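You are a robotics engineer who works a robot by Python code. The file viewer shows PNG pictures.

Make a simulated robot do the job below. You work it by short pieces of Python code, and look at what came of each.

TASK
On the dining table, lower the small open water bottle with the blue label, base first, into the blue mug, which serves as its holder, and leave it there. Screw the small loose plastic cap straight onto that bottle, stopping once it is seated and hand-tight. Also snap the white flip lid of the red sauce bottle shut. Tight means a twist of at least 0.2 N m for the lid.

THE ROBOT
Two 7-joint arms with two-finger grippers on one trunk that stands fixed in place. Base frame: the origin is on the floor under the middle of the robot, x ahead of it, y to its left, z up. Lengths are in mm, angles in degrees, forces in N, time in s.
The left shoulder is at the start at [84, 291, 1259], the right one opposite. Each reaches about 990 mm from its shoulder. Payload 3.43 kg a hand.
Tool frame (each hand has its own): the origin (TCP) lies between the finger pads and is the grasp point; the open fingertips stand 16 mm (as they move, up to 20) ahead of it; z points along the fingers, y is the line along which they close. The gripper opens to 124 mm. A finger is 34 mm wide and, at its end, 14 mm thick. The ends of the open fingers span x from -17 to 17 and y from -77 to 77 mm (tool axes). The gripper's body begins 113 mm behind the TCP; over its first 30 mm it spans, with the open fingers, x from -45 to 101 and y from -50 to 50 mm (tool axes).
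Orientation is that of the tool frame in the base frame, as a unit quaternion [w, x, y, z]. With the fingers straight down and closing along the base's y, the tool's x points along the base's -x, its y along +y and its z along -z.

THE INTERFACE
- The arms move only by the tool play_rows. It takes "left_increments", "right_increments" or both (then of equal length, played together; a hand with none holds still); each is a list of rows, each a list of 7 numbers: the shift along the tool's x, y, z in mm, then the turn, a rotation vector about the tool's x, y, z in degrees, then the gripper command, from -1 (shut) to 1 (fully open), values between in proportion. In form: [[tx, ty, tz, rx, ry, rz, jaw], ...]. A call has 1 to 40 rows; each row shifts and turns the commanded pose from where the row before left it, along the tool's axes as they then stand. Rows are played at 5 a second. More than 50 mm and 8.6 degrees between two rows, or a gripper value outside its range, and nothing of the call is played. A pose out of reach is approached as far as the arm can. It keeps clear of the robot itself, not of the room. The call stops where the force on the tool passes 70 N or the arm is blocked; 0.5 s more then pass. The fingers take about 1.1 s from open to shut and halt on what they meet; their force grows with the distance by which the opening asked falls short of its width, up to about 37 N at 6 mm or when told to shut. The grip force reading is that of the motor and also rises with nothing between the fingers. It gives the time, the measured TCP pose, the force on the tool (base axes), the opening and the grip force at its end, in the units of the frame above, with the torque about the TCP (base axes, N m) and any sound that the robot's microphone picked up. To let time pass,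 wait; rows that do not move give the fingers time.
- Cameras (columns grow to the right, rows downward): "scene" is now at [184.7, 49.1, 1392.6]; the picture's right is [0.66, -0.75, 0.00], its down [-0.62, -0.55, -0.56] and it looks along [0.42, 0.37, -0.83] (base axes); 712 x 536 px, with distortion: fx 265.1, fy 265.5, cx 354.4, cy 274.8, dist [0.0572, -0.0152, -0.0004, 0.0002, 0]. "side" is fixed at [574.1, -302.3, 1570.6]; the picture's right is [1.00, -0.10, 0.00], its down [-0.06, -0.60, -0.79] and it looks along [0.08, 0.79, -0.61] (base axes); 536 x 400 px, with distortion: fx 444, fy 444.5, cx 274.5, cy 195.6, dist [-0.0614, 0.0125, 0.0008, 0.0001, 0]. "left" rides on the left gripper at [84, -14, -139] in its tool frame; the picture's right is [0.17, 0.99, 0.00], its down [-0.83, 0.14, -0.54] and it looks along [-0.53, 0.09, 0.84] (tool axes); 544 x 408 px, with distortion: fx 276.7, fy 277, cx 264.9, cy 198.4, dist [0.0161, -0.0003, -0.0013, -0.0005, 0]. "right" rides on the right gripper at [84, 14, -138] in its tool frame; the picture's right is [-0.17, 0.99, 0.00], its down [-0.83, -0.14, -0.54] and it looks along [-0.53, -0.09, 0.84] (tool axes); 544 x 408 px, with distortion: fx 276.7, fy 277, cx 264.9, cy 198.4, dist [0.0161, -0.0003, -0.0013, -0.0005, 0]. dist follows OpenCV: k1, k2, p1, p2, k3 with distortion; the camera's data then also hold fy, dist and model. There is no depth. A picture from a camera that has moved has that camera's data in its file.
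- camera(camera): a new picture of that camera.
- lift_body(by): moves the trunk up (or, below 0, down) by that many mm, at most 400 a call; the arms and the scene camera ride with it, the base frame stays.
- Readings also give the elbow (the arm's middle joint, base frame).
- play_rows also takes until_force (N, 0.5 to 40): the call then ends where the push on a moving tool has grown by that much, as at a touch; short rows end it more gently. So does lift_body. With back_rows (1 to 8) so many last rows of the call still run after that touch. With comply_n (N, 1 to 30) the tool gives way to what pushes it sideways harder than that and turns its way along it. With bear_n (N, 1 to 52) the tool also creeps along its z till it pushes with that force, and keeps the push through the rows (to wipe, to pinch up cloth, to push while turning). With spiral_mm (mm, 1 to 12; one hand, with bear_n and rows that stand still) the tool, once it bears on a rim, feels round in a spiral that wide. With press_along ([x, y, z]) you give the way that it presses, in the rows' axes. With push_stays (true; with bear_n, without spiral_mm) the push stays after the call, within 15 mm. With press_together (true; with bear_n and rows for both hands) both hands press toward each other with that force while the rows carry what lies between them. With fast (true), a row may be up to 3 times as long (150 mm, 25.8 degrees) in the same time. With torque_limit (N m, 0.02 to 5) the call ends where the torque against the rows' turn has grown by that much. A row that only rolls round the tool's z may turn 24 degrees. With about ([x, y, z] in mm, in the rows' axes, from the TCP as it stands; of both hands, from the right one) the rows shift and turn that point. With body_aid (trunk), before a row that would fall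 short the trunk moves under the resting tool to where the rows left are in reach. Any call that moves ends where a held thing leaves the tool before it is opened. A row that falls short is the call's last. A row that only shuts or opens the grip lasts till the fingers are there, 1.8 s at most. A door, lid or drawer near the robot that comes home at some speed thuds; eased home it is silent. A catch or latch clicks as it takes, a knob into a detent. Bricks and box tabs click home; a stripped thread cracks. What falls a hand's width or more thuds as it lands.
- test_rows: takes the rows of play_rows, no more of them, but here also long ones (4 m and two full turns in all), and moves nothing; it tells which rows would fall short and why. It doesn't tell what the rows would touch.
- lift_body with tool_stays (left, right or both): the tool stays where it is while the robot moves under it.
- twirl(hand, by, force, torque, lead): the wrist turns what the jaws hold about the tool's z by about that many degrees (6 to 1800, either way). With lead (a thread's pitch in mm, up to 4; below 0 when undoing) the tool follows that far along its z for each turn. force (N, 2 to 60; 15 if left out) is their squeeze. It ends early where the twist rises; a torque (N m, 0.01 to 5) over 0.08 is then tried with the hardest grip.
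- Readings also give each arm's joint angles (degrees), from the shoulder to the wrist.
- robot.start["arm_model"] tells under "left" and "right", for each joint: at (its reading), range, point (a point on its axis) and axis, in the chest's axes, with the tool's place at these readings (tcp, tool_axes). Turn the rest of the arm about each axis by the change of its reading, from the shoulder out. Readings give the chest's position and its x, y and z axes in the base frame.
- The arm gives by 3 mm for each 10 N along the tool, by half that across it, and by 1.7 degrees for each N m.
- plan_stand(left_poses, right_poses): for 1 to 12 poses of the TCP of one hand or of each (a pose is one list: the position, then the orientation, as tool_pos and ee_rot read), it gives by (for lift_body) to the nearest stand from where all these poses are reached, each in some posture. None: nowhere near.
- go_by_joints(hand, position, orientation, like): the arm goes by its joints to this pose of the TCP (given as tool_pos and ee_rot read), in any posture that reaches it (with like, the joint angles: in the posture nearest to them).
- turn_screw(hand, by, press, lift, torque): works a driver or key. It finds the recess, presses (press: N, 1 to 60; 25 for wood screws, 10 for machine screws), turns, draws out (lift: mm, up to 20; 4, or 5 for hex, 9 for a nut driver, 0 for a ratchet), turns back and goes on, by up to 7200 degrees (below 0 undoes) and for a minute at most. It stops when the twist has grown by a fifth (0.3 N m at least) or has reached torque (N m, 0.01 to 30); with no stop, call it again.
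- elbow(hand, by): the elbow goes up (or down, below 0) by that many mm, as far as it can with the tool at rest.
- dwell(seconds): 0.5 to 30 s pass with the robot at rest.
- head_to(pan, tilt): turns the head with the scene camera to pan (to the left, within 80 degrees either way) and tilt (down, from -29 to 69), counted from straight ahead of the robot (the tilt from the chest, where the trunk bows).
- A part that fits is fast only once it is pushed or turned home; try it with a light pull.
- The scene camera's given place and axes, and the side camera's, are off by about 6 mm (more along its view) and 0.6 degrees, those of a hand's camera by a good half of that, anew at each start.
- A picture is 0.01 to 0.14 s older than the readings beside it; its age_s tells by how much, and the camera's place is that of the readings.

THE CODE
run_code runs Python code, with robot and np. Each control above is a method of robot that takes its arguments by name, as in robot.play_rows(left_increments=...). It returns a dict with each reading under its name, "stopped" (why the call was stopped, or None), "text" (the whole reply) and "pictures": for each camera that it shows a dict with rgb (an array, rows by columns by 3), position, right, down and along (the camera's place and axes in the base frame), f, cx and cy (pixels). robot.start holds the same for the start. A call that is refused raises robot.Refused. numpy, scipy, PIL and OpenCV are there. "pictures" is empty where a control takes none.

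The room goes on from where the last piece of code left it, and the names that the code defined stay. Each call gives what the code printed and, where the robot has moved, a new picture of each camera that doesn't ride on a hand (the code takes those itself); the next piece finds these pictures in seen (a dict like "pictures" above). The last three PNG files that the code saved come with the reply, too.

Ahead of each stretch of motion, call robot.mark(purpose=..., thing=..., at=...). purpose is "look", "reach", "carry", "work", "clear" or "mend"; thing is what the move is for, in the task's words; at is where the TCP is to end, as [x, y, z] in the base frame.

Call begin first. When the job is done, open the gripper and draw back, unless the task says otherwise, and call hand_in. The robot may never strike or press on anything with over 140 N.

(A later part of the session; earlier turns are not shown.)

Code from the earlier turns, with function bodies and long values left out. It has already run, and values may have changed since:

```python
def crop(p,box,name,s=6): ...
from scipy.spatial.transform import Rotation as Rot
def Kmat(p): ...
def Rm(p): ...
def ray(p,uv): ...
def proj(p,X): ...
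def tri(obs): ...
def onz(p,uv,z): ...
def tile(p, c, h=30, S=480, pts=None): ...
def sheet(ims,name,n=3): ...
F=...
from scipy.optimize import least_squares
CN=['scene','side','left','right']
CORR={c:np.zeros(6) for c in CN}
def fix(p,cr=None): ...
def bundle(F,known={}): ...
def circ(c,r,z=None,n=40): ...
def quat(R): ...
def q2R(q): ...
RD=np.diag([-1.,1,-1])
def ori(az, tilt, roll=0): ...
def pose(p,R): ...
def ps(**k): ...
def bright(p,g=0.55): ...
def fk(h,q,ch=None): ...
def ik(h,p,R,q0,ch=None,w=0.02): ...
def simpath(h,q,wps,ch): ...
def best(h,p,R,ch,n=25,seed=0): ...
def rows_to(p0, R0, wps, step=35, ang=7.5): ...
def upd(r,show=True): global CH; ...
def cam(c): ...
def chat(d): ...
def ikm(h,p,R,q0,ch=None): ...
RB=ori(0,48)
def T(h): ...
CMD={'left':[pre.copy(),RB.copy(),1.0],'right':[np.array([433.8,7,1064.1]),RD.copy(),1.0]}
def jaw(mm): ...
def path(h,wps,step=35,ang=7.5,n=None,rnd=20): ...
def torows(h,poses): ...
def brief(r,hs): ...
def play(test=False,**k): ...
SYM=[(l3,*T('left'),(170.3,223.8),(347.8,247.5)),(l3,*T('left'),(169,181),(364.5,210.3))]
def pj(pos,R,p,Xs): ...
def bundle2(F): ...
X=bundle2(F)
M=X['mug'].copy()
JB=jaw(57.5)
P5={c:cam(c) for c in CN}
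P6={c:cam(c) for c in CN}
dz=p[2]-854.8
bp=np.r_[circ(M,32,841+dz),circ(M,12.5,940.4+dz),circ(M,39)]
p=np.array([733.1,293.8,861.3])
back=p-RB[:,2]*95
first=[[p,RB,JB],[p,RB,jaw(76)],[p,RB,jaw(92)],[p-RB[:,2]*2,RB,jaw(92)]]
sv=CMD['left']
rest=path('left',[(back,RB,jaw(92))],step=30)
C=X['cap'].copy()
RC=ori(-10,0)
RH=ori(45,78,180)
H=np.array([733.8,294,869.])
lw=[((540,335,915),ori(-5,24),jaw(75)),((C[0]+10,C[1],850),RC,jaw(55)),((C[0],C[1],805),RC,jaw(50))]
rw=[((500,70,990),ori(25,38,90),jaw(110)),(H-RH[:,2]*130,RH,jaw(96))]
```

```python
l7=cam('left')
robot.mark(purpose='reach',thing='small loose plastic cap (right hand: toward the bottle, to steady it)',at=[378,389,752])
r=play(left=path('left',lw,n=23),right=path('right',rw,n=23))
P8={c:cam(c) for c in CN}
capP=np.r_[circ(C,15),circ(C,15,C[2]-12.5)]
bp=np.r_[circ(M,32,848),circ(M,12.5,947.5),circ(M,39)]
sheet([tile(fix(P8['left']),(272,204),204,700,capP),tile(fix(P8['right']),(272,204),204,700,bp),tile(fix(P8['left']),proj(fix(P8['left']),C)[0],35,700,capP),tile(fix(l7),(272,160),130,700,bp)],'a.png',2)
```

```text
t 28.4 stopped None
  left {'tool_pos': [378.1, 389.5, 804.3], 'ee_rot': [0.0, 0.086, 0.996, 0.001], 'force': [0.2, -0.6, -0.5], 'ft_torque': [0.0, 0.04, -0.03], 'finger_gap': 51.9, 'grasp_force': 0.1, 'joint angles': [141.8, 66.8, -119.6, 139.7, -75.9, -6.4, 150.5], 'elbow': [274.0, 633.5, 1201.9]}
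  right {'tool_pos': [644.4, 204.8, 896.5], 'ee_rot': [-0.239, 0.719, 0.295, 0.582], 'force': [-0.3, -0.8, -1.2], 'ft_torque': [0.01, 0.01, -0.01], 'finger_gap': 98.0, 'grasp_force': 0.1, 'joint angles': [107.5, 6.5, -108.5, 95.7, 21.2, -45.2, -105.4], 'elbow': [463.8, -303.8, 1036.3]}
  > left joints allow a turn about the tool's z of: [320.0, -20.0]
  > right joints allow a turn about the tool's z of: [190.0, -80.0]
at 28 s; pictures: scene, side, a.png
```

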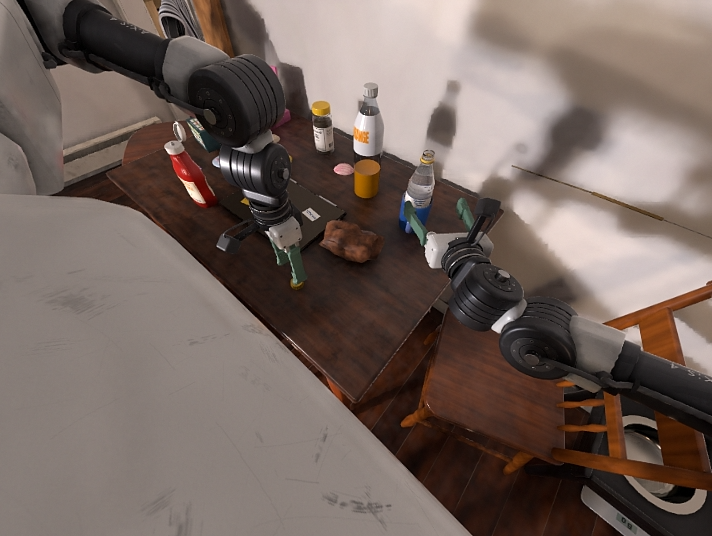

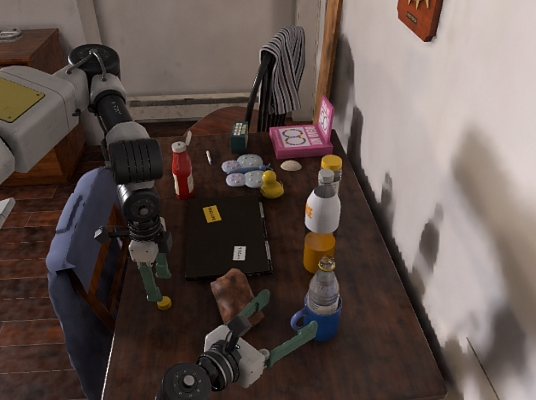

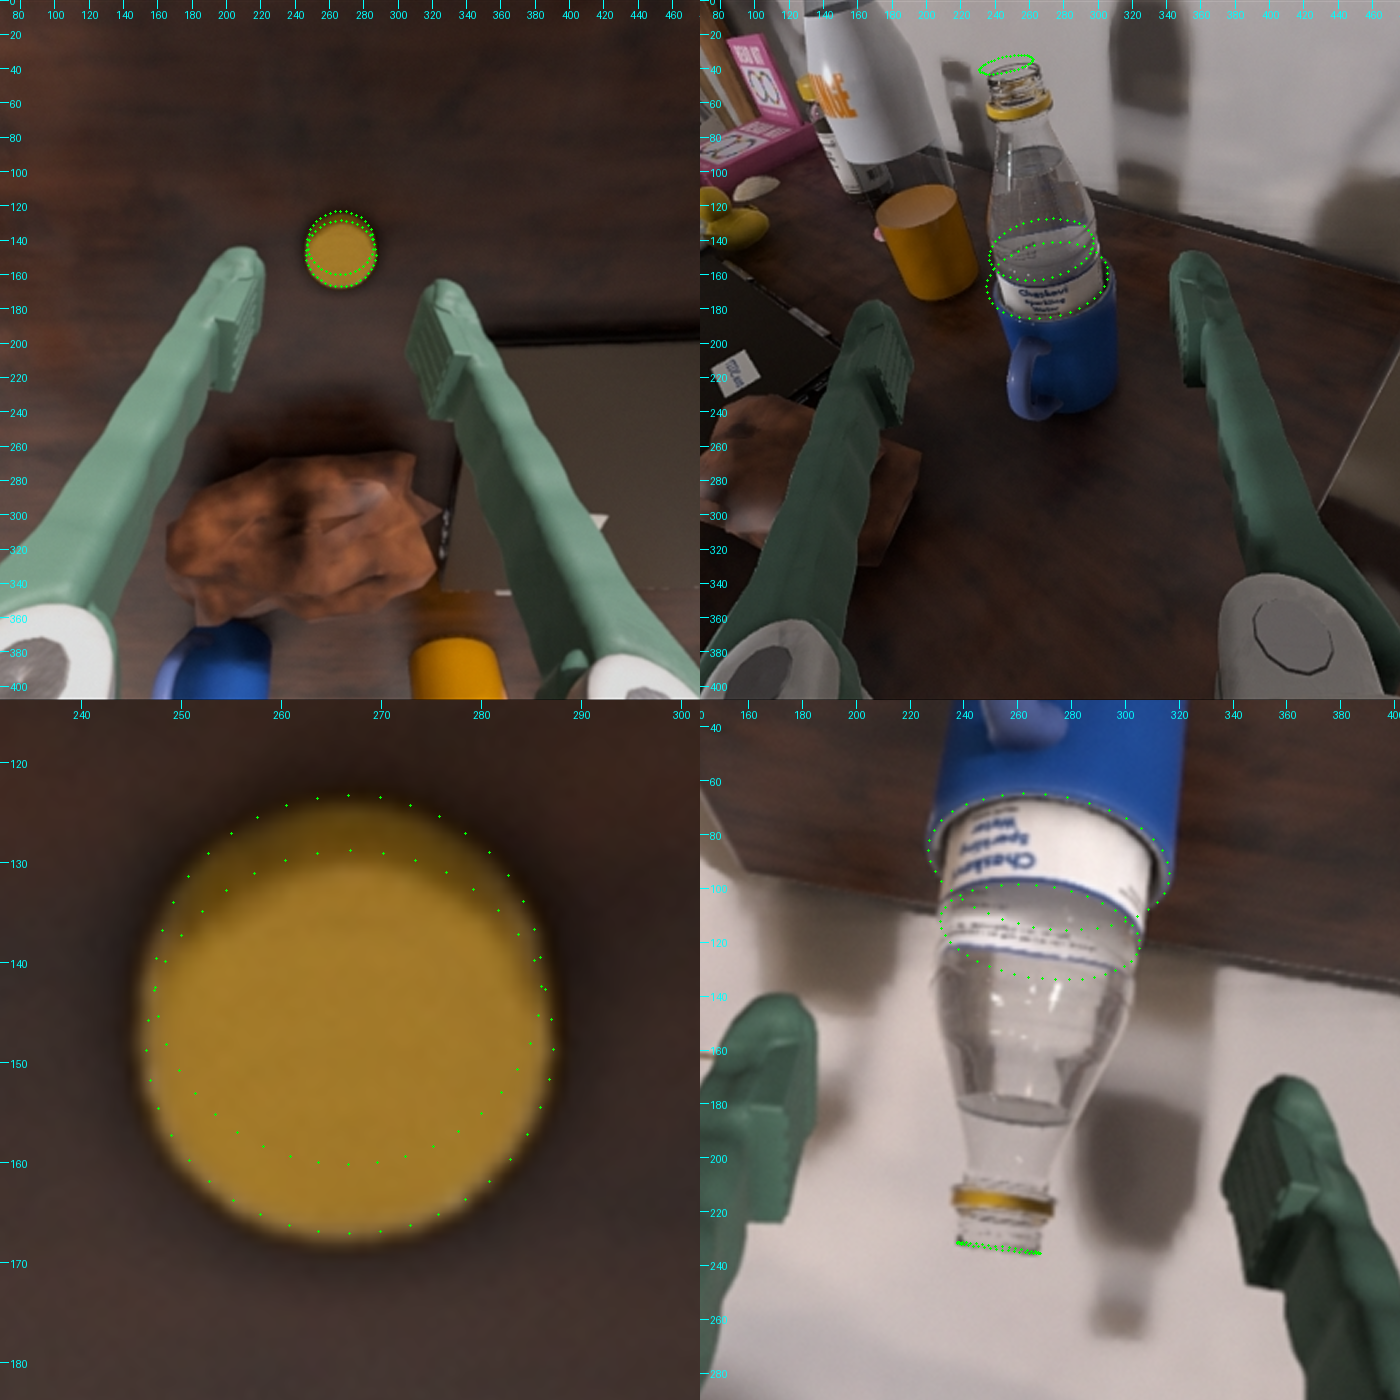

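```python
r8,l8,s8,d8=P8['right'],P8['left'],P8['scene'],P8['side']
TL8,TR8=T('left'),T('right')
sheet([tile(r8,(252,52),25),tile(bright(r8),(178,218),40),tile(bright(r8),(355,195),40),
tile(r8,(88,216),20),tile(s8,(428,156),12),tile(d8,(327,263),12),
tile(l7,(252,225),25),tile(l8,(203,200),40),tile(l8,(328,215),40),
tile(bright(r8),(273,165),45),tile(d8,(158,290),25),tile(s8,(293,270),25)],'a.png')
```

```text
at 28 s; pictures: a.png
```

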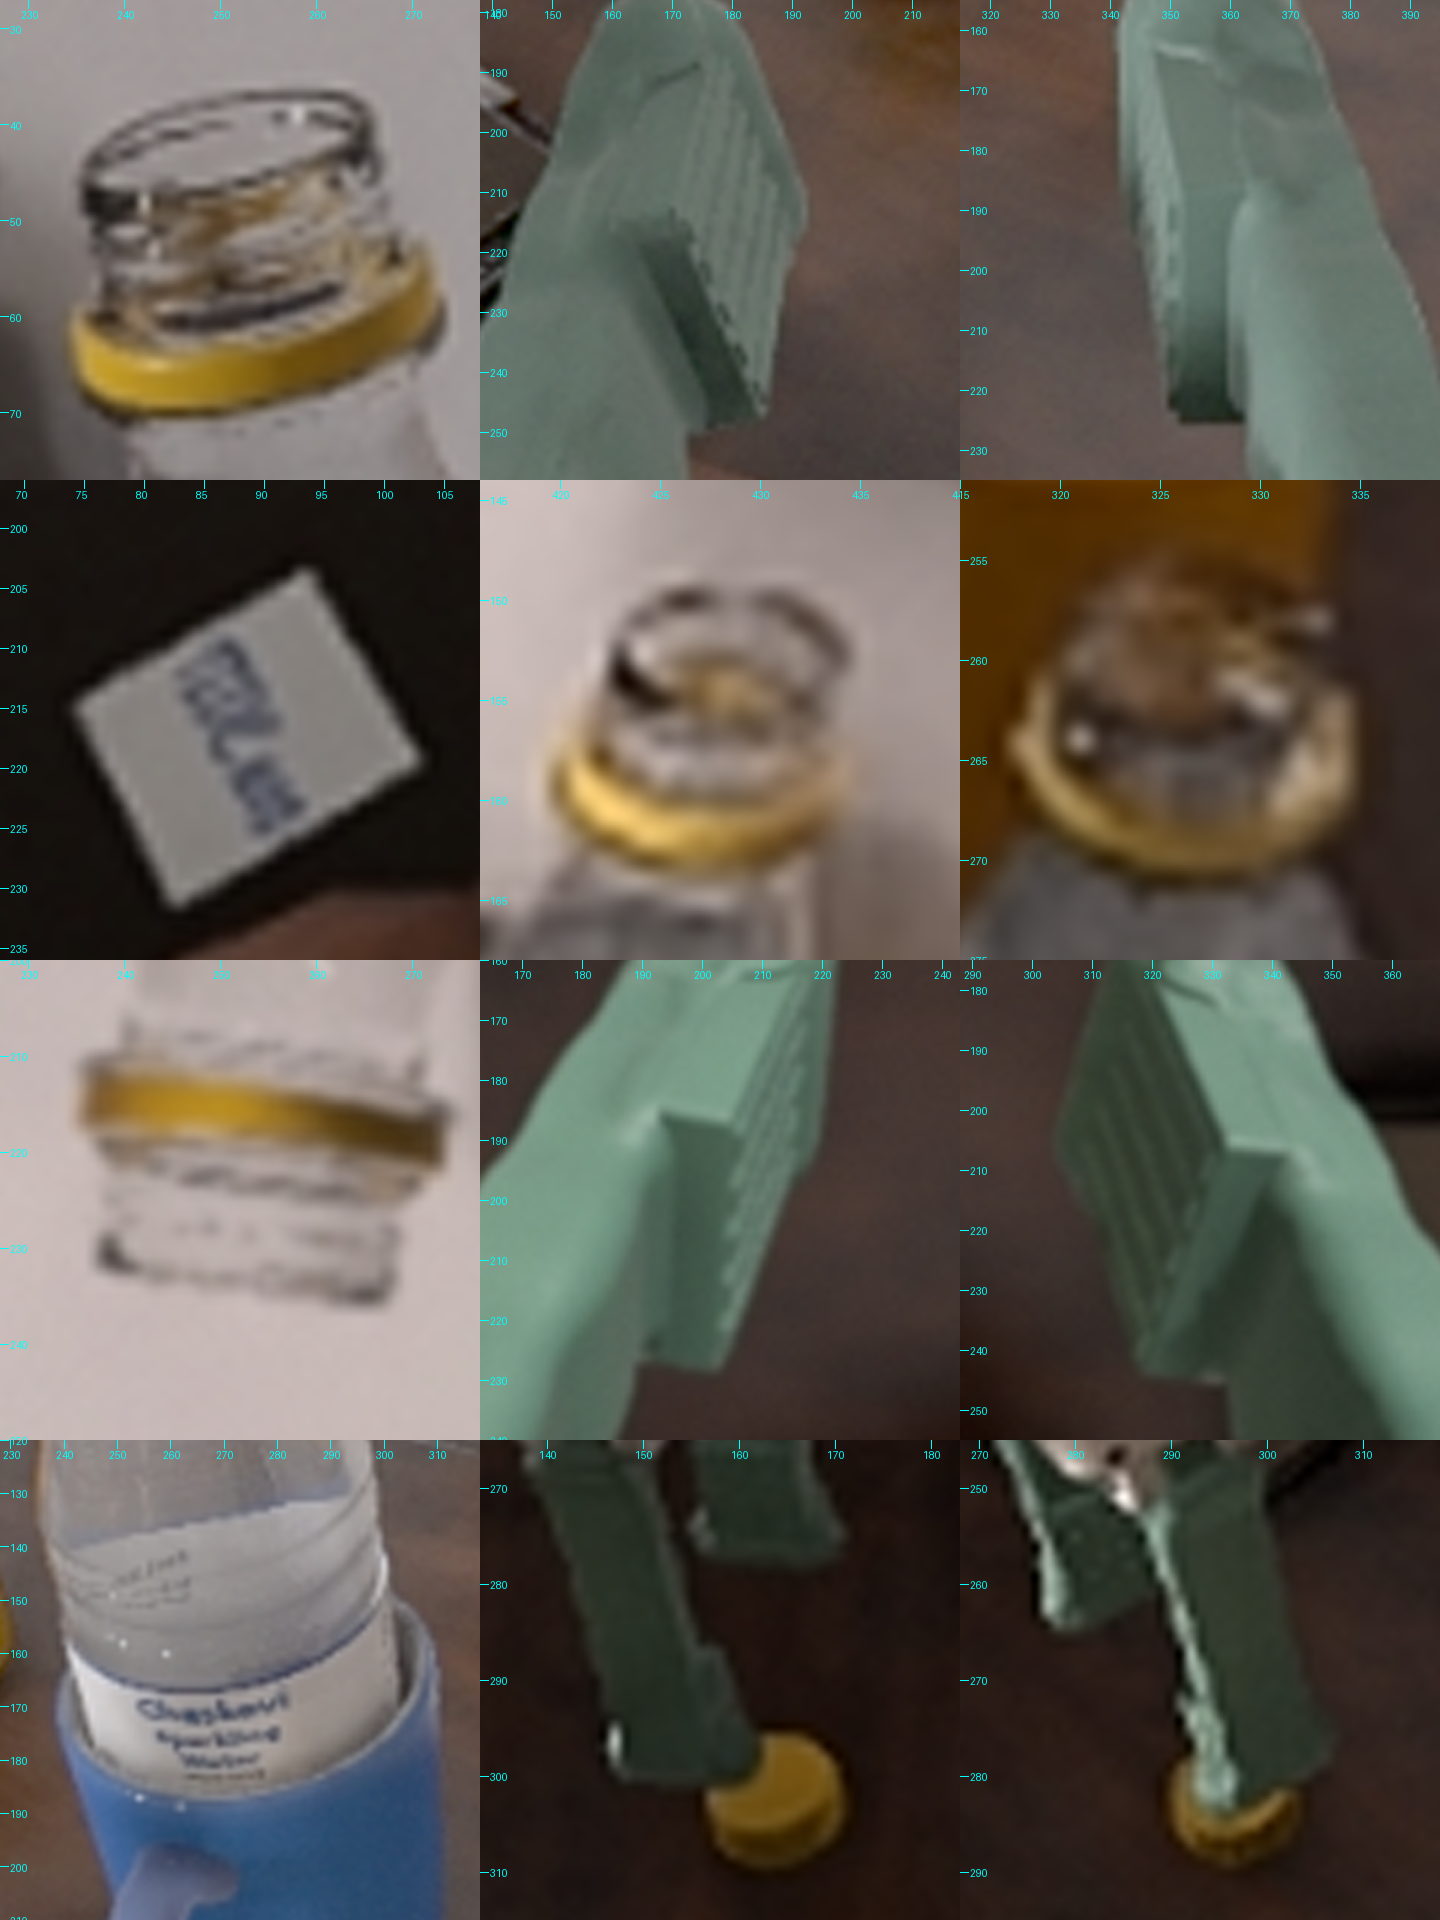

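```python
F['mouth2']=[(r8,(250.7,42.0)),(s8,(428.6,152.4)),(d8,(326.3,259.3)),(l7,(252.3,234.2))]
F['cap']+=[(l8,(266.5,148.6))]
F['w1']+=[(r8,(73.8,214.8))];F['w2']+=[(r8,(93.8,203))];F['w3']+=[(r8,(103.4,219.7))];F['w4']+=[(r8,(82.3,232))]
SYM+=[(l8,*TL8,(204.4,187),(332.3,205.5)),(l8,*TL8,(203,228.3),(317.3,243.8)),(r8,*TR8,(186,247.5),(349.3,224.5))]
X=bundle2(F)
for k in ('mouth','mouth2','cap','mug','spout','oc','w1','y1'):print(k,X[k].round(1))
M=X['mug'];N=X['mouth2'];C=X['cap']
bp=np.r_[circ(N,32,846),circ(N,12.5),circ(M,39)]
capP=np.r_[circ(C,15.3),circ(C,15.3,C[2]-13)]
sheet([tile(fix(r8),(272,120),100,700,bp),tile(fix(l8),(266,146),35,700,capP)],'a.png',2)
```

```text
scene [ 0.97  2.06  1.72 -0.01  0.06 -0.09]
side [ 0.01 -0.99 -2.63  0.22  0.08  0.4 ]
left [-0.95 -0.4   8.61 -0.12 -0.18  0.17]
right [-0.67 -1.29 -6.11 -0.19  0.08 -0.12]
rms 0.43373707989402627
pads [[-17.7  48.8 -14.9]
 [  7.6  49.3 -13.9]
 [ -1.2  35.6  -2.4]
 [-29.7  34.9  -2.7]
 [  3.3  38.9 -41.2]]
mouth [915.4 342.7 939.4]
mouth2 [733.7 293.2 947. ]
cap [378.1 388.1 742.4]
mug [734.  293.7 823.5]
spout [400.2 829.5 904.7]
oc [ 763.3  487.5 1016.2]
w1 [547.2 555.1 746.8]
y1 [456.8 724.9 746. ]
at 28 s; pictures: a.png
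```

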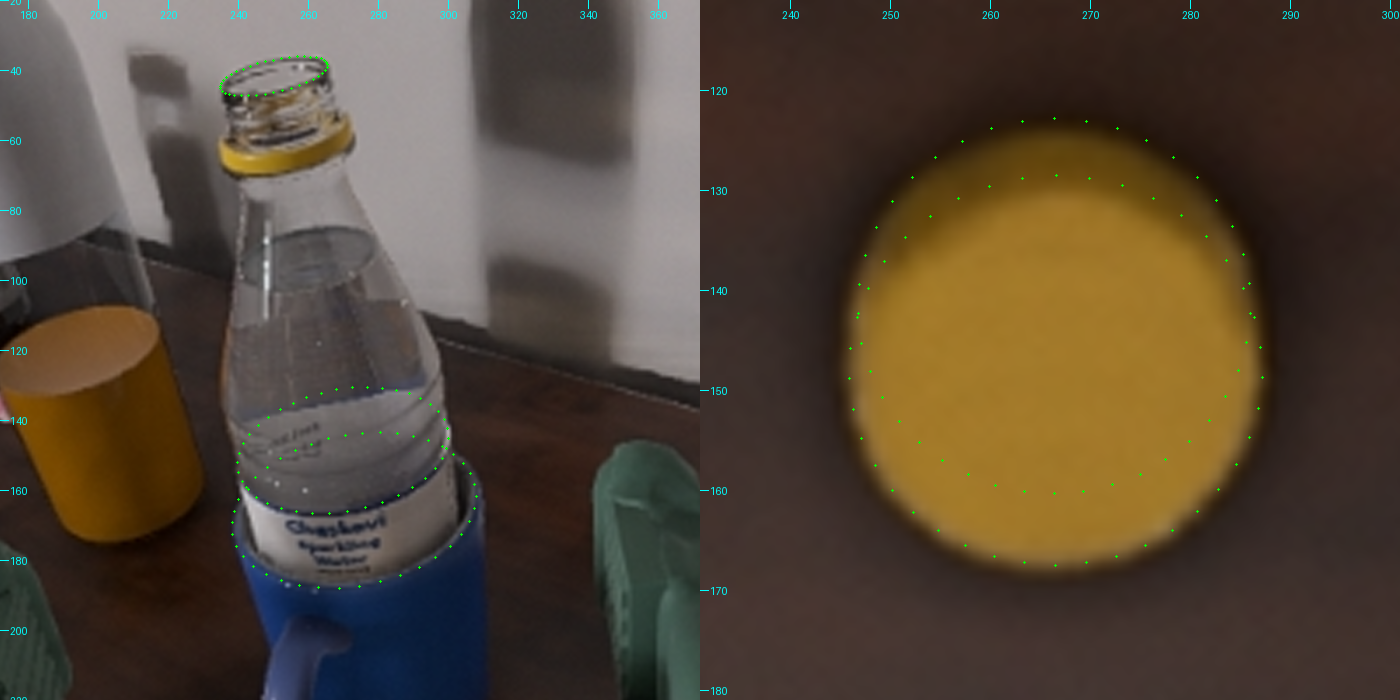

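```python
def bundle3(F):
    keys=list(F);X0=np.array([tri(F[k])[0] for k in keys])
    pics=list({id(p):p for k in keys for p,_ in F[k]}.values());idx={id(p):i for i,p in enumerate(pics)};n=len(pics)
    sig={'scene':[3,3,7,.35,.35,.35],'side':[3,3,7,.35,.35,.35],'left':[2,2,5,.22,.22,.22],'right':[2,2,5,.22,.22,.22]}
    def res(x):
        cr={c:x[6*i:6*i+6] for i,c in enumerate(CN)};e=x[24:24+6*n].reshape(-1,6);Xs=x[24+6*n:].reshape(-1,3);r=[]
        for c in CN:r+=list(cr[c]/sig[c])
        r+=list((e/[.6,.6,.6,.1,.1,.1]).ravel())
        Q=[fix(p,cr[p['name']]+e[i]) for i,p in enumerate(pics)];Q=[(q['position'],Rm(q),q) for q in Q];o=[]
        for k,Xk in zip(keys,Xs):
            for p,uv in F[k]:o+=list((pj(*Q[idx[id(p)]],Xk)[0]-uv)/(1. if k in('l1','l2') else .45))
        Y_=Xs[len(keys):]
        for (p,tp,tR,a,b),Y in zip(SYM,Y_):
            q=fix(p,cr[p['name']]);o+=list(((pj(q['position'],Rm(q),q,[tp+tR@(Y*[1,-1,1]),tp+tR@Y])-[a,b])/1.).ravel())
        r+=[(Y_[0,0]+Y_[1,0])/1.,(Y_[2,0]+Y_[3,0])/1.,(Y_[0,2]-Y_[1,2])/.5,(Y_[2,2]-Y_[3,2])/.5,(Y_[0,1]-Y_[1,1])/.3,(Y_[2,1]-Y_[3,1])/.3,(Y_[0,1]-47.5)/1.5,(Y_[2,1]-29)/2,(Y_[0,2]-Y_[2,2])/1.5,(Y_[4,0]-Y_[0,0])/.7,(Y_[4,2]-Y_[0,2])/.7,(Y_[4,1]-Y_[0,1])/.7]
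        o=np.array(o);o=np.sign(o)*np.sqrt(8*(np.sqrt(1+o*o/4)-1))
        return np.r_[r,o]
    s=least_squares(res,np.r_[np.zeros(24+6*n),X0.ravel(),np.tile([0,40,-15.],len(SYM))],max_nfev=25)
    for i,c in enumerate(CN):CORR[c]=s.x[6*i:6*i+6];print(c,CORR[c].round(2))
    print('rms',np.sqrt(np.mean(s.fun**2)));Xs=s.x[24+6*n:].reshape(-1,3);print('pads',Xs[len(keys):].round(1))
    return dict(zip(keys,Xs))
X=bundle3(F)
for k in ('mouth','mouth2','cap','mug','spout','oc','w1','y1'):print(k,X[k].round(1))
for (p,tp,tR,a,b) in SYM: print((tR.T@(p['position']-tp)).round(1),(tR.T@p['along']).round(4))
C=X['cap'];print(onz(fix(l8),(266.5,148.6),C[2]),TL8[0],CMD['left'][0])
```

```text
scene [ 0.88  1.52  2.19 -0.05  0.06 -0.05]
side [ 0.7  -1.22 -2.24  0.19  0.01  0.46]
left [ 0.77 -0.69  9.48 -0.06 -0.17  0.16]
right [ 1.8  -2.45 -6.05 -0.11  0.16 -0.14]
rms 0.4958400344378494
pads [[-11.7  45.8 -21.5]
 [ 12.6  45.8 -21.5]
 [ 11.5  29.8 -22. ]
 [-12.6  29.7 -22. ]
 [-11.8  46.1 -21.8]]
mouth [916.5 344.4 938.9]
mouth2 [737.5 294.9 946.3]
cap [378.8 389.8 740.8]
mug [735.1 295.5 822.6]
spout [400.6 831.4 904. ]
oc [ 764.2  489.4 1015.7]
w1 [548.  557.  745.7]
y1 [457.5 727.  744.9]
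[  83.8  -14.8 -138. ] [-0.5331  0.089   0.8414]
[  83.8  -14.8 -138. ] [-0.5331  0.089   0.8414]
[  82.4  -16.3 -138.3] [-0.5328  0.0897  0.8415]
[  82.4  -16.3 -138.3] [-0.5328  0.0897  0.8415]
[  82.5   14.2 -137.1] [-0.5308 -0.0916  0.8425]
[378.63784654 389.73056475 740.82778257] [378.1 389.5 804.3] [378.19977056 388.83518087 805.        ]
at 28 s; pictures: none, as the robot has not moved
```

```python
H=np.array([735,294.3,867.])
r=play(left=path('left',[((378.8,389.2,759),RC,jaw(46))],n=7),right=path('right',[(H,RH,jaw(92))],n=7))
def look(cs=CN):
    out={}
    for c in cs:
        r=robot.camera(camera=c);p=r['pictures'][c];p['name']=c;out[c]=p
    print(r['text']);upd(r,False);return out
P9=look()
capP=np.r_[circ(C,15.3),circ(C,15.3,C[2]-12.5)]
bp=np.r_[circ(H,32,845),circ(H,12.5,946.5),circ(H,39,823)]
sheet([tile(fix(P9['left']),(266,190),80,700,capP),tile(fix(P9['right']),(272,204),204,700,bp),tile(fix(P9['side']),(163,300),25,700,capP),tile(fix(P9['scene']),(296,280),25,700,capP)],'a.png',2)
```

```text
t 30.2 stopped None
  left {'tool_pos': [379.5, 388.9, 758.6], 'ee_rot': [0.0, 0.086, 0.996, 0.002], 'force': [0.7, 0.5, 0.0], 'ft_torque': [0.01, -0.03, 0.02], 'finger_gap': 46.1, 'grasp_force': 0.1, 'joint angles': [134.0, 65.7, -121.1, 135.6, -71.1, -13.5, 146.8], 'elbow': [284.8, 629.0, 1177.7]}
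  right {'tool_pos': [733.7, 294.0, 867.5], 'ee_rot': [-0.242, 0.717, 0.296, 0.583], 'force': [0.8, 0.2, 0.2], 'ft_torque': [-0.01, -0.02, -0.04], 'finger_gap': 91.9, 'grasp_force': 0.0, 'joint angles': [103.8, -10.1, -104.1, 60.5, 12.6, -27.8, -98.8], 'elbow': [444.8, -194.7, 1020.7]}
  > left joints allow a turn about the tool's z of: [320.0, -20.0]
  > right joints allow a turn about the tool's z of: [120.0, -20.0]
taken
at 30 s; pictures: scene, side, a.png
```

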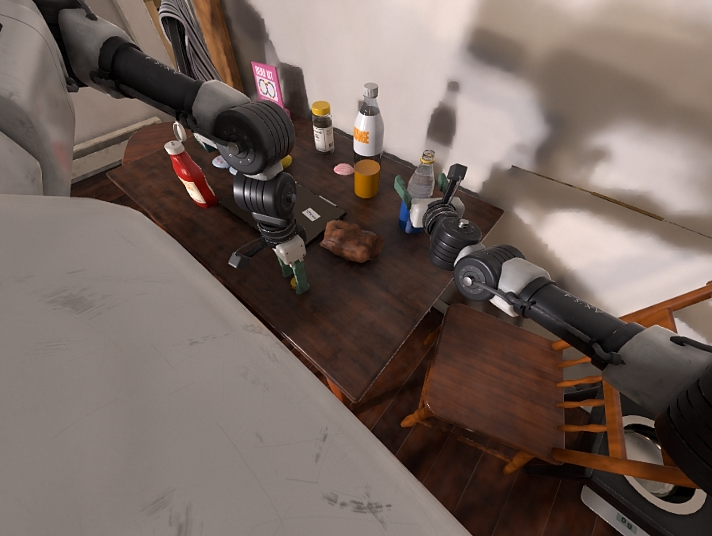

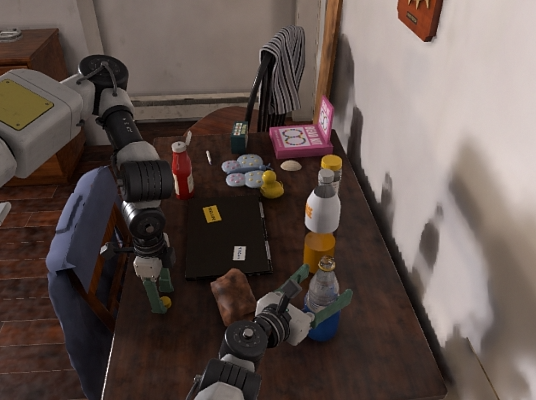

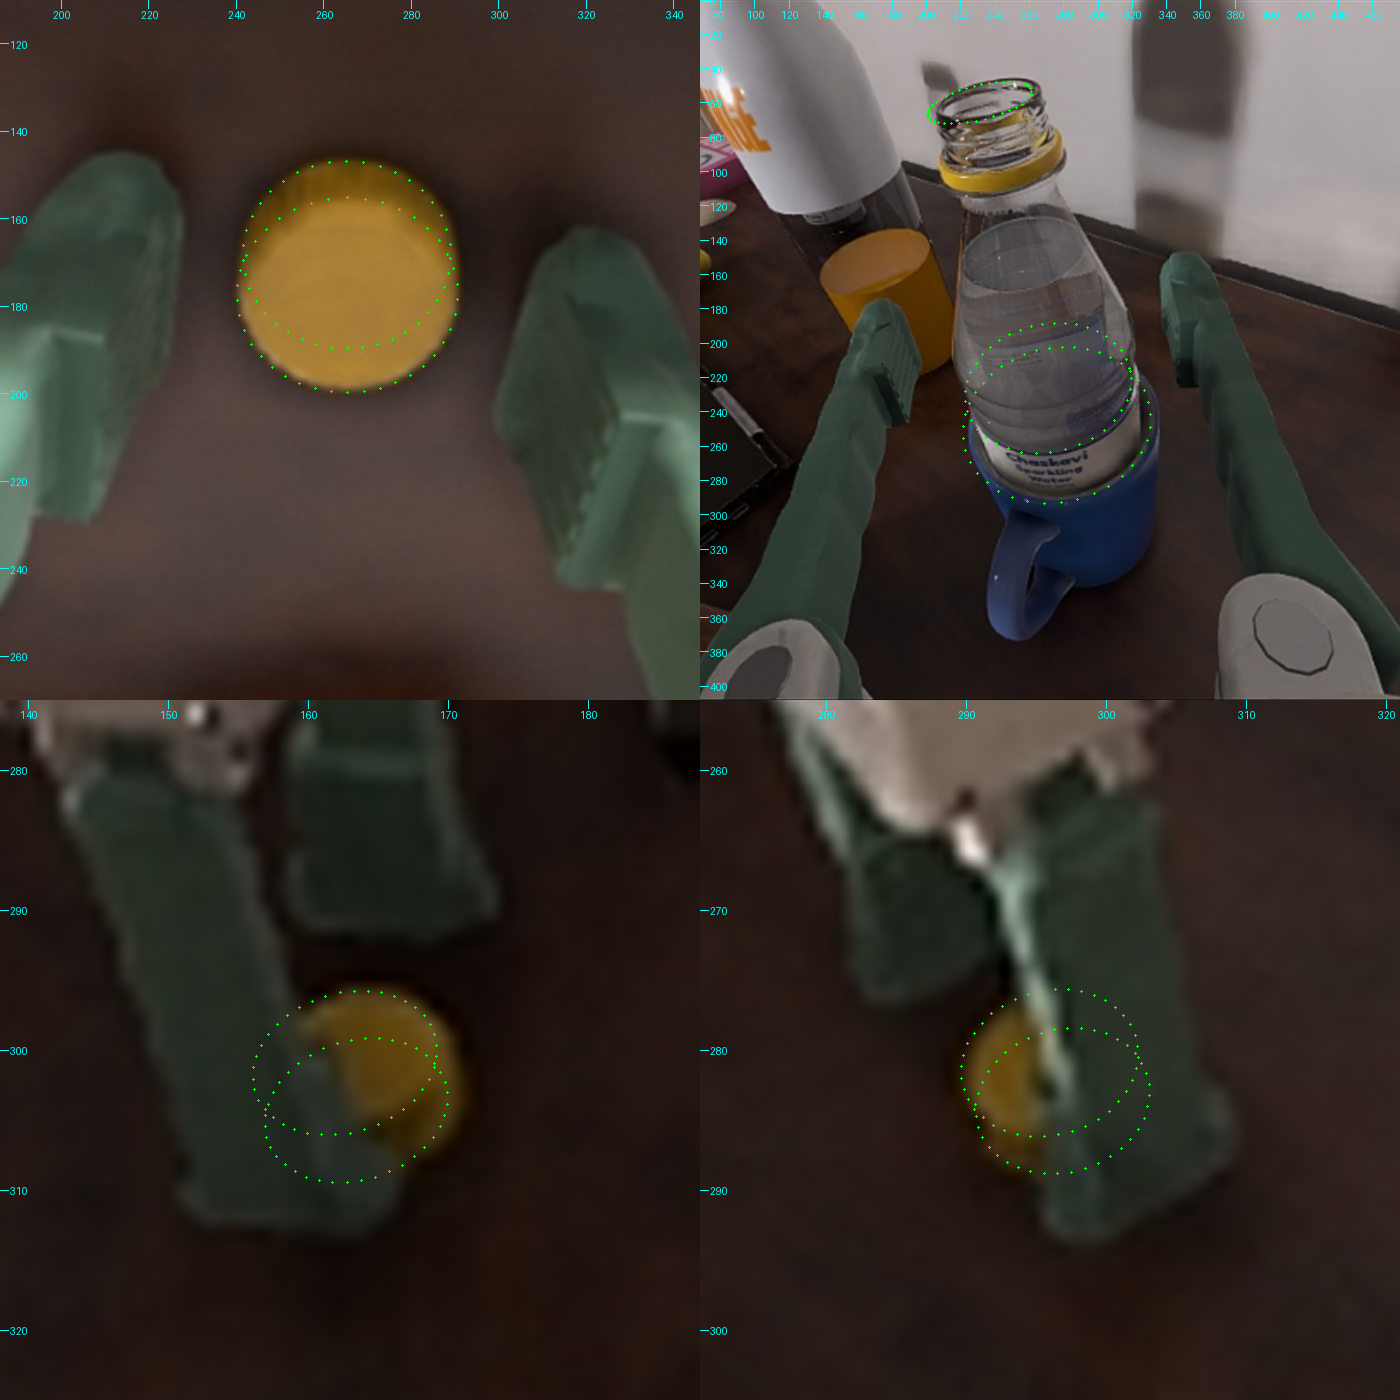

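```python
r=play(left=path('left',[((379.3,389.4,743),RC,jaw(46))],step=2),until_force=3)
P10=look(['left','side'])
sheet([tile(fix(P10['left']),(266,190),80,700,capP),tile(bright(fix(P10['side'])),(163,300),25,700,capP)],'a.png',2)
```

```text
t 32.8 stopped stopped in row 10 (left hand): the force on the tool changed by as much as was asked; the commanded pose now lies on the row's line, as far along as the tool got
  left {'tool_pos': [378.7, 388.9, 744.9], 'ee_rot': [0.0, 0.087, 0.996, 0.001], 'force': [0.3, -0.2, 0.3], 'ft_torque': [-0.03, -0.01, 0.0], 'finger_gap': 46.1, 'grasp_force': 0.2, 'joint angles': [132.9, 65.0, -123.0, 134.3, -68.8, -15.2, 145.6], 'elbow': [284.3, 626.1, 1170.2]}
  > left joints allow a turn about the tool's z of: [310.0, -20.0]
  > stopped in row 10 (left hand): the force on the tool changed by as much as was asked; the commanded pose now lies on the row's line, as far along as the tool got
taken
at 33 s; pictures: scene, side, a.png
```

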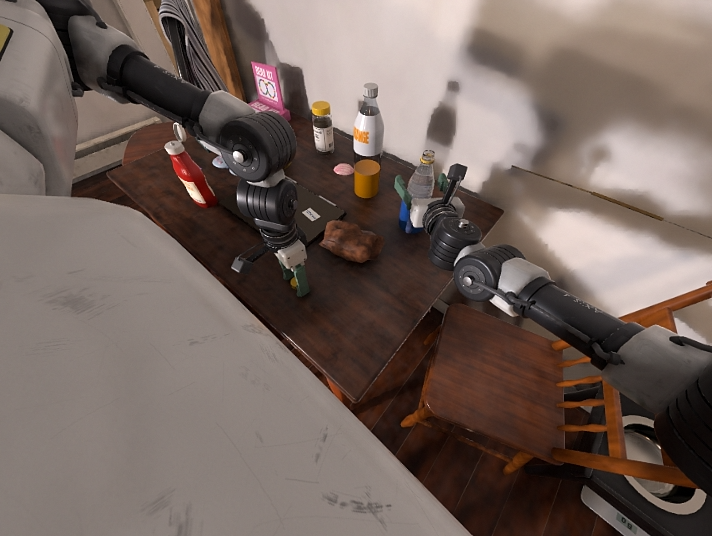

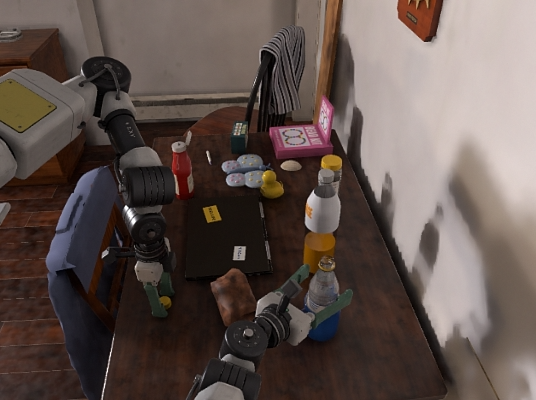

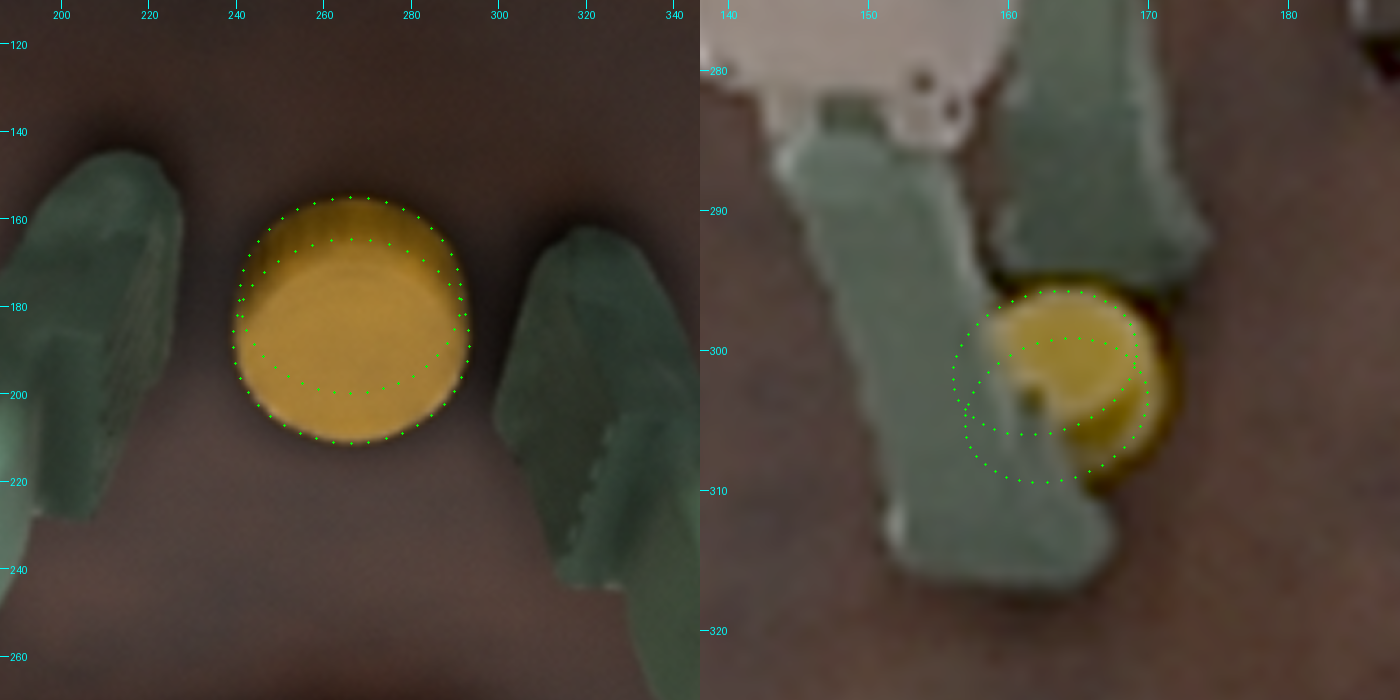

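```python
pl=CMD['left'][0]+[0.7,0.6,1.8];Rl=CMD['left'][1];JC=jaw(24)
H2=H+[0.7,0.5,-3]
r=play(left=[[pl,Rl,jaw(46)],[pl,Rl,jaw(36)],[pl,Rl,JC],[pl,Rl,JC]],right=[[H2,RH,jaw(78)],[H2,RH,jaw(67)],[H2,RH,JB],[H2,RH,JB]])
P11=look(['left','right'])
sheet([tile(fix(P11['left']),(266,190),80,700,capP),tile(fix(P11['right']),(272,204),204,700,bp)],'a.png',2)
```

```text
t 34.6 stopped None
  left {'tool_pos': [379.3, 391.0, 746.3], 'ee_rot': [0.0, 0.087, 0.996, 0.002], 'force': [0.7, 0.5, -0.3], 'mean force': [-0.1, -0.13, 0.03], 'ft_torque': [0.0, 0.01, 0.02], 'finger_gap': 31.0, 'grasp_force': 35.9, 'joint angles': [133.2, 65.1, -122.9, 134.3, -69.0, -14.9, 145.4], 'elbow': [286.0, 630.0, 1175.4]}
  right {'tool_pos': [735.4, 293.4, 865.7], 'ee_rot': [-0.242, 0.717, 0.296, 0.583], 'force': [0.1, -0.9, -0.1], 'mean force': [0.13, -0.48, 0.17], 'ft_torque': [0.03, 0.05, -0.03], 'finger_gap': 60.3, 'grasp_force': 14.0, 'joint angles': [103.5, -10.4, -104.2, 59.6, 12.8, -27.2, -98.7], 'elbow': [443.8, -191.0, 1018.9]}
  > left joints allow a turn about the tool's z of: [310.0, -20.0]
  > right joints allow a turn about the tool's z of: [120.0, -20.0]
taken
at 35 s; pictures: scene, side, a.png
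```

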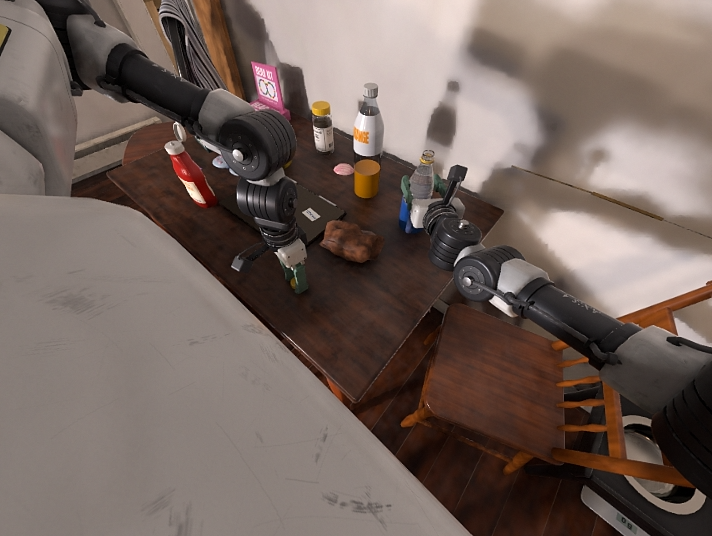

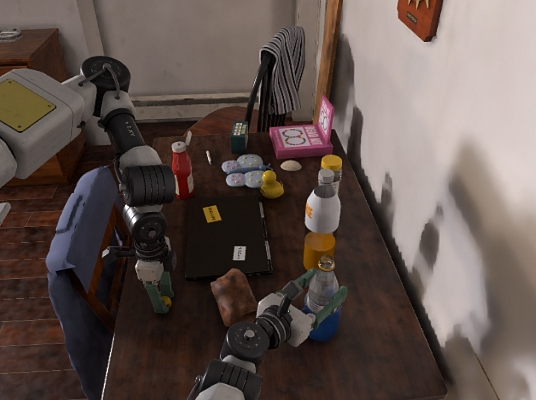

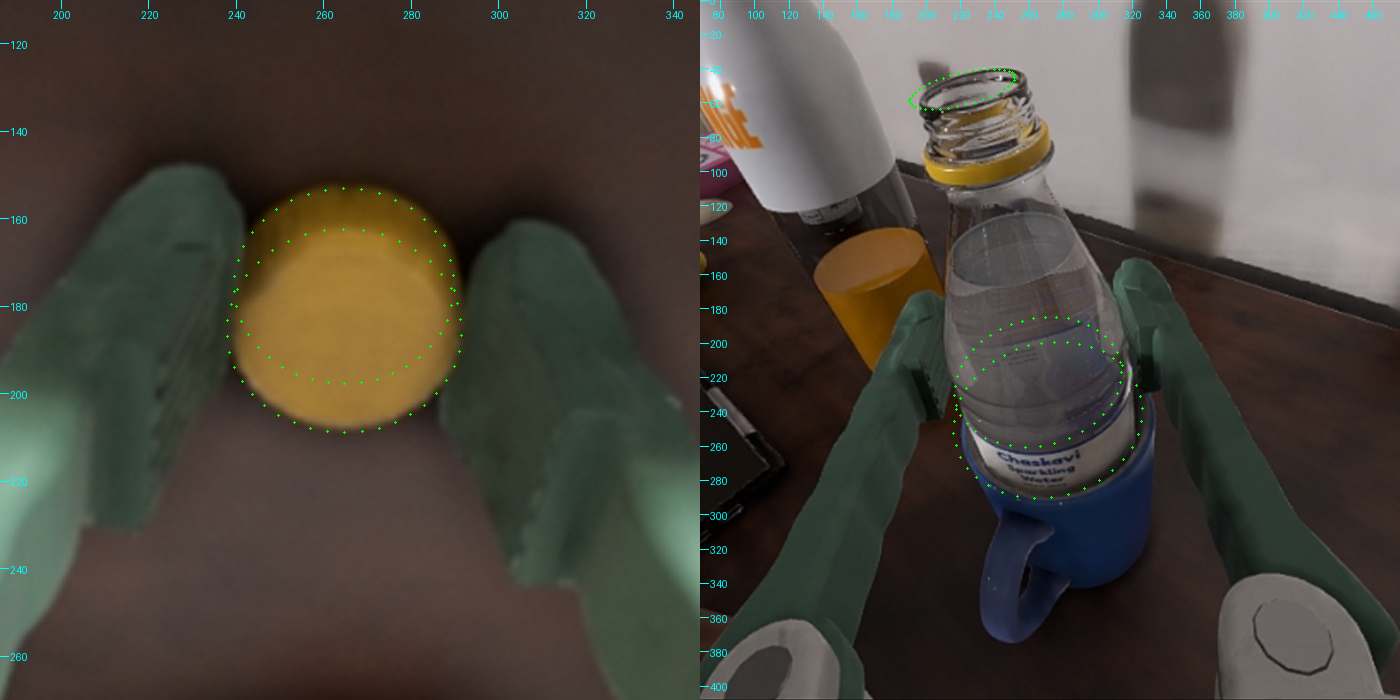

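```python
RS=ori(25,0);JR=jaw(54.3)
robot.mark(purpose='carry',thing='small loose plastic cap onto the water bottle',at=[736,294,962])
lp=path('left',[((385,388,830),RC,JC),((560,350,965),ori(5,0),JC),((700,305,1000),ori(20,0),JC),((736,293.8,995),RS,JC)],step=32)
r=play(left=lp,right=[[H2,RH,JR]]*len(lp))
P12=look()
N=np.array([736,293.8,945.])
p,R=T('left')
bp=np.r_[circ(N,12.5),circ(p,15.3,p[2]-21.5),circ(p,15.3,p[2]-8.5)]
sheet([tile(fix(P12['left']),(266,170),80,700,bp),tile(fix(P12['right']),(230,70),80,700,bp),tile(fix(P12['side']),(327,250),30,700,bp),tile(fix(P12['scene']),(430,145),30,700,bp)],'a.png',2)
```

```text
t 38.7 stopped None
  left {'tool_pos': [738.2, 293.5, 993.7], 'ee_rot': [0.002, -0.218, 0.976, 0.0], 'force': [0.1, -0.3, -0.6], 'ft_torque': [0.0, 0.02, -0.01], 'finger_gap': 31.0, 'grasp_force': 36.3, 'joint angles': [151.1, 12.1, -130.9, 50.3, -80.4, 41.3, 147.4], 'elbow': [454.1, 347.8, 1311.7]}
  right {'tool_pos': [735.6, 293.7, 865.7], 'ee_rot': [-0.242, 0.717, 0.295, 0.583], 'force': [0.5, -0.4, -0.2], 'ft_torque': [0.07, -0.03, 0.01], 'finger_gap': 60.3, 'grasp_force': 36.0, 'joint angles': [103.5, -10.4, -104.1, 59.6, 12.8, -27.2, -98.7], 'elbow': [445.3, -190.3, 1020.2]}
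  > left joints allow a turn about the tool's z of: [330.0, -20.0]
  > right joints allow a turn about the tool's z of: [120.0, -20.0]
taken
at 39 s; pictures: scene, side, a.png
```

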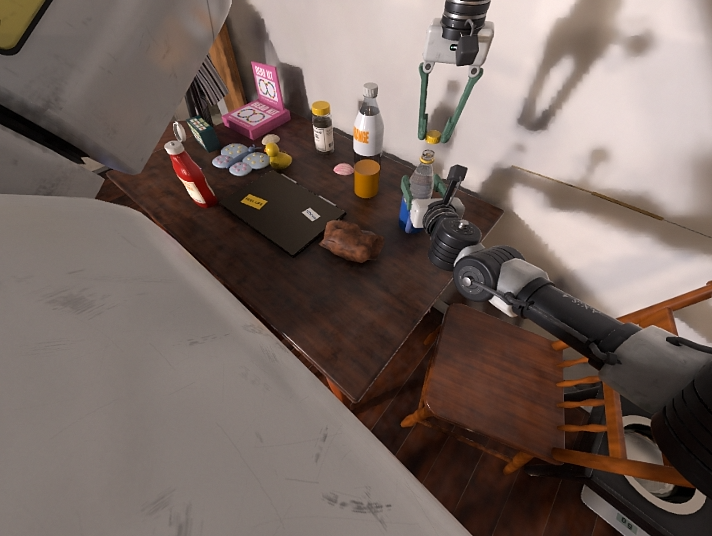

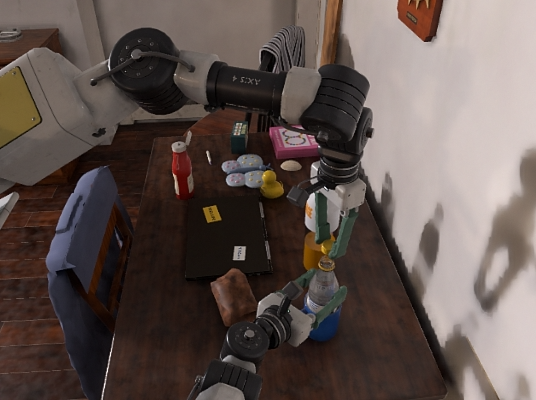

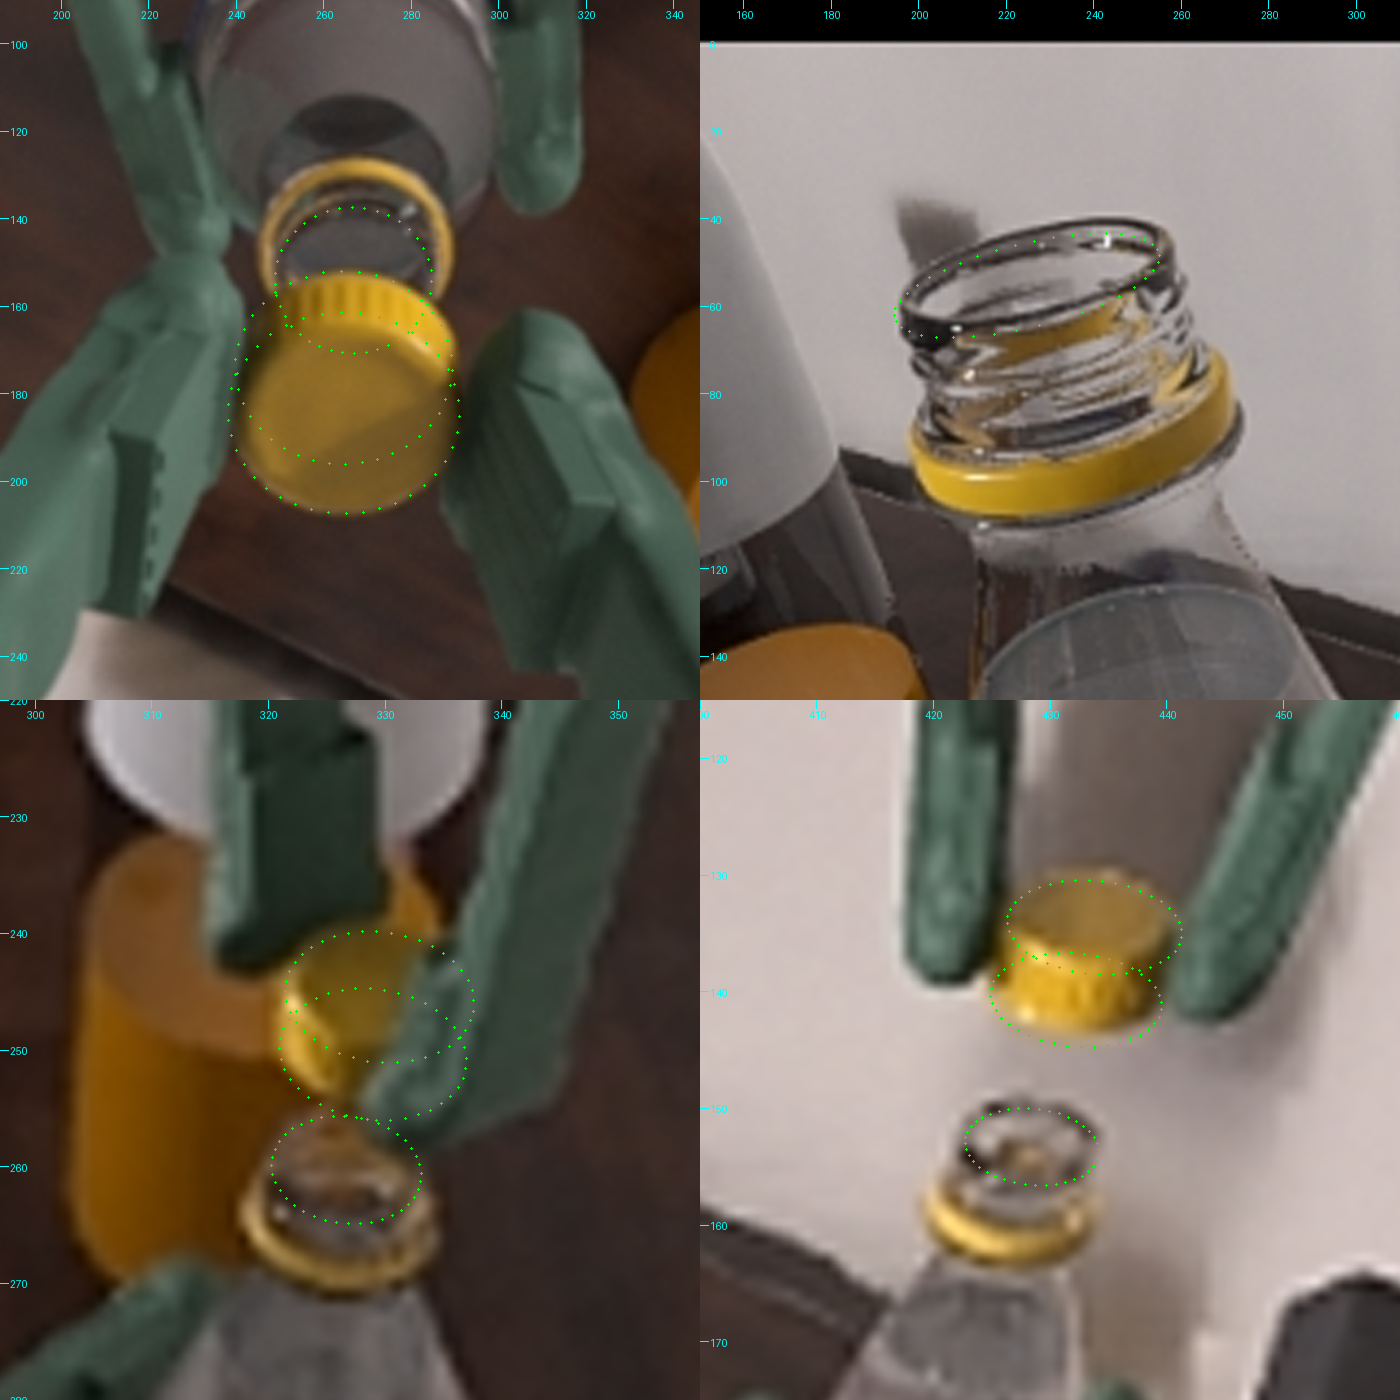

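```python
r=play(left=path('left',[((734.2,293.8,971.5),RS,JC)],step=8))
P13=look()
p,R=T('left')
N=np.array([736,293.2,945.8])
bp=np.r_[circ(N,12.5),circ(p,15.3,p[2]-21.5),circ(p,15.3,p[2]-8.5)]
sheet([tile(fix(P13['left']),(266,170),50,700,bp),tile(fix(P13['right']),(230,55),65,700,bp),tile(fix(P13['side']),(327,255),20,700,bp),tile(fix(P13['scene']),(430,150),20,700,bp)],'a.png',2)
```

```text
t 39.9 stopped None
  left {'tool_pos': [734.7, 294.2, 971.5], 'ee_rot': [0.002, -0.218, 0.976, 0.0], 'force': [-0.4, 0.1, 0.1], 'ft_torque': [-0.05, -0.01, 0.01], 'finger_gap': 31.0, 'grasp_force': 36.5, 'joint angles': [149.5, 14.6, -128.0, 54.2, -78.9, 37.2, 150.4], 'elbow': [452.5, 363.9, 1301.1]}
  > left joints allow a turn about the tool's z of: [330.0, -20.0]
taken
at 40 s; pictures: scene, side, a.png
```

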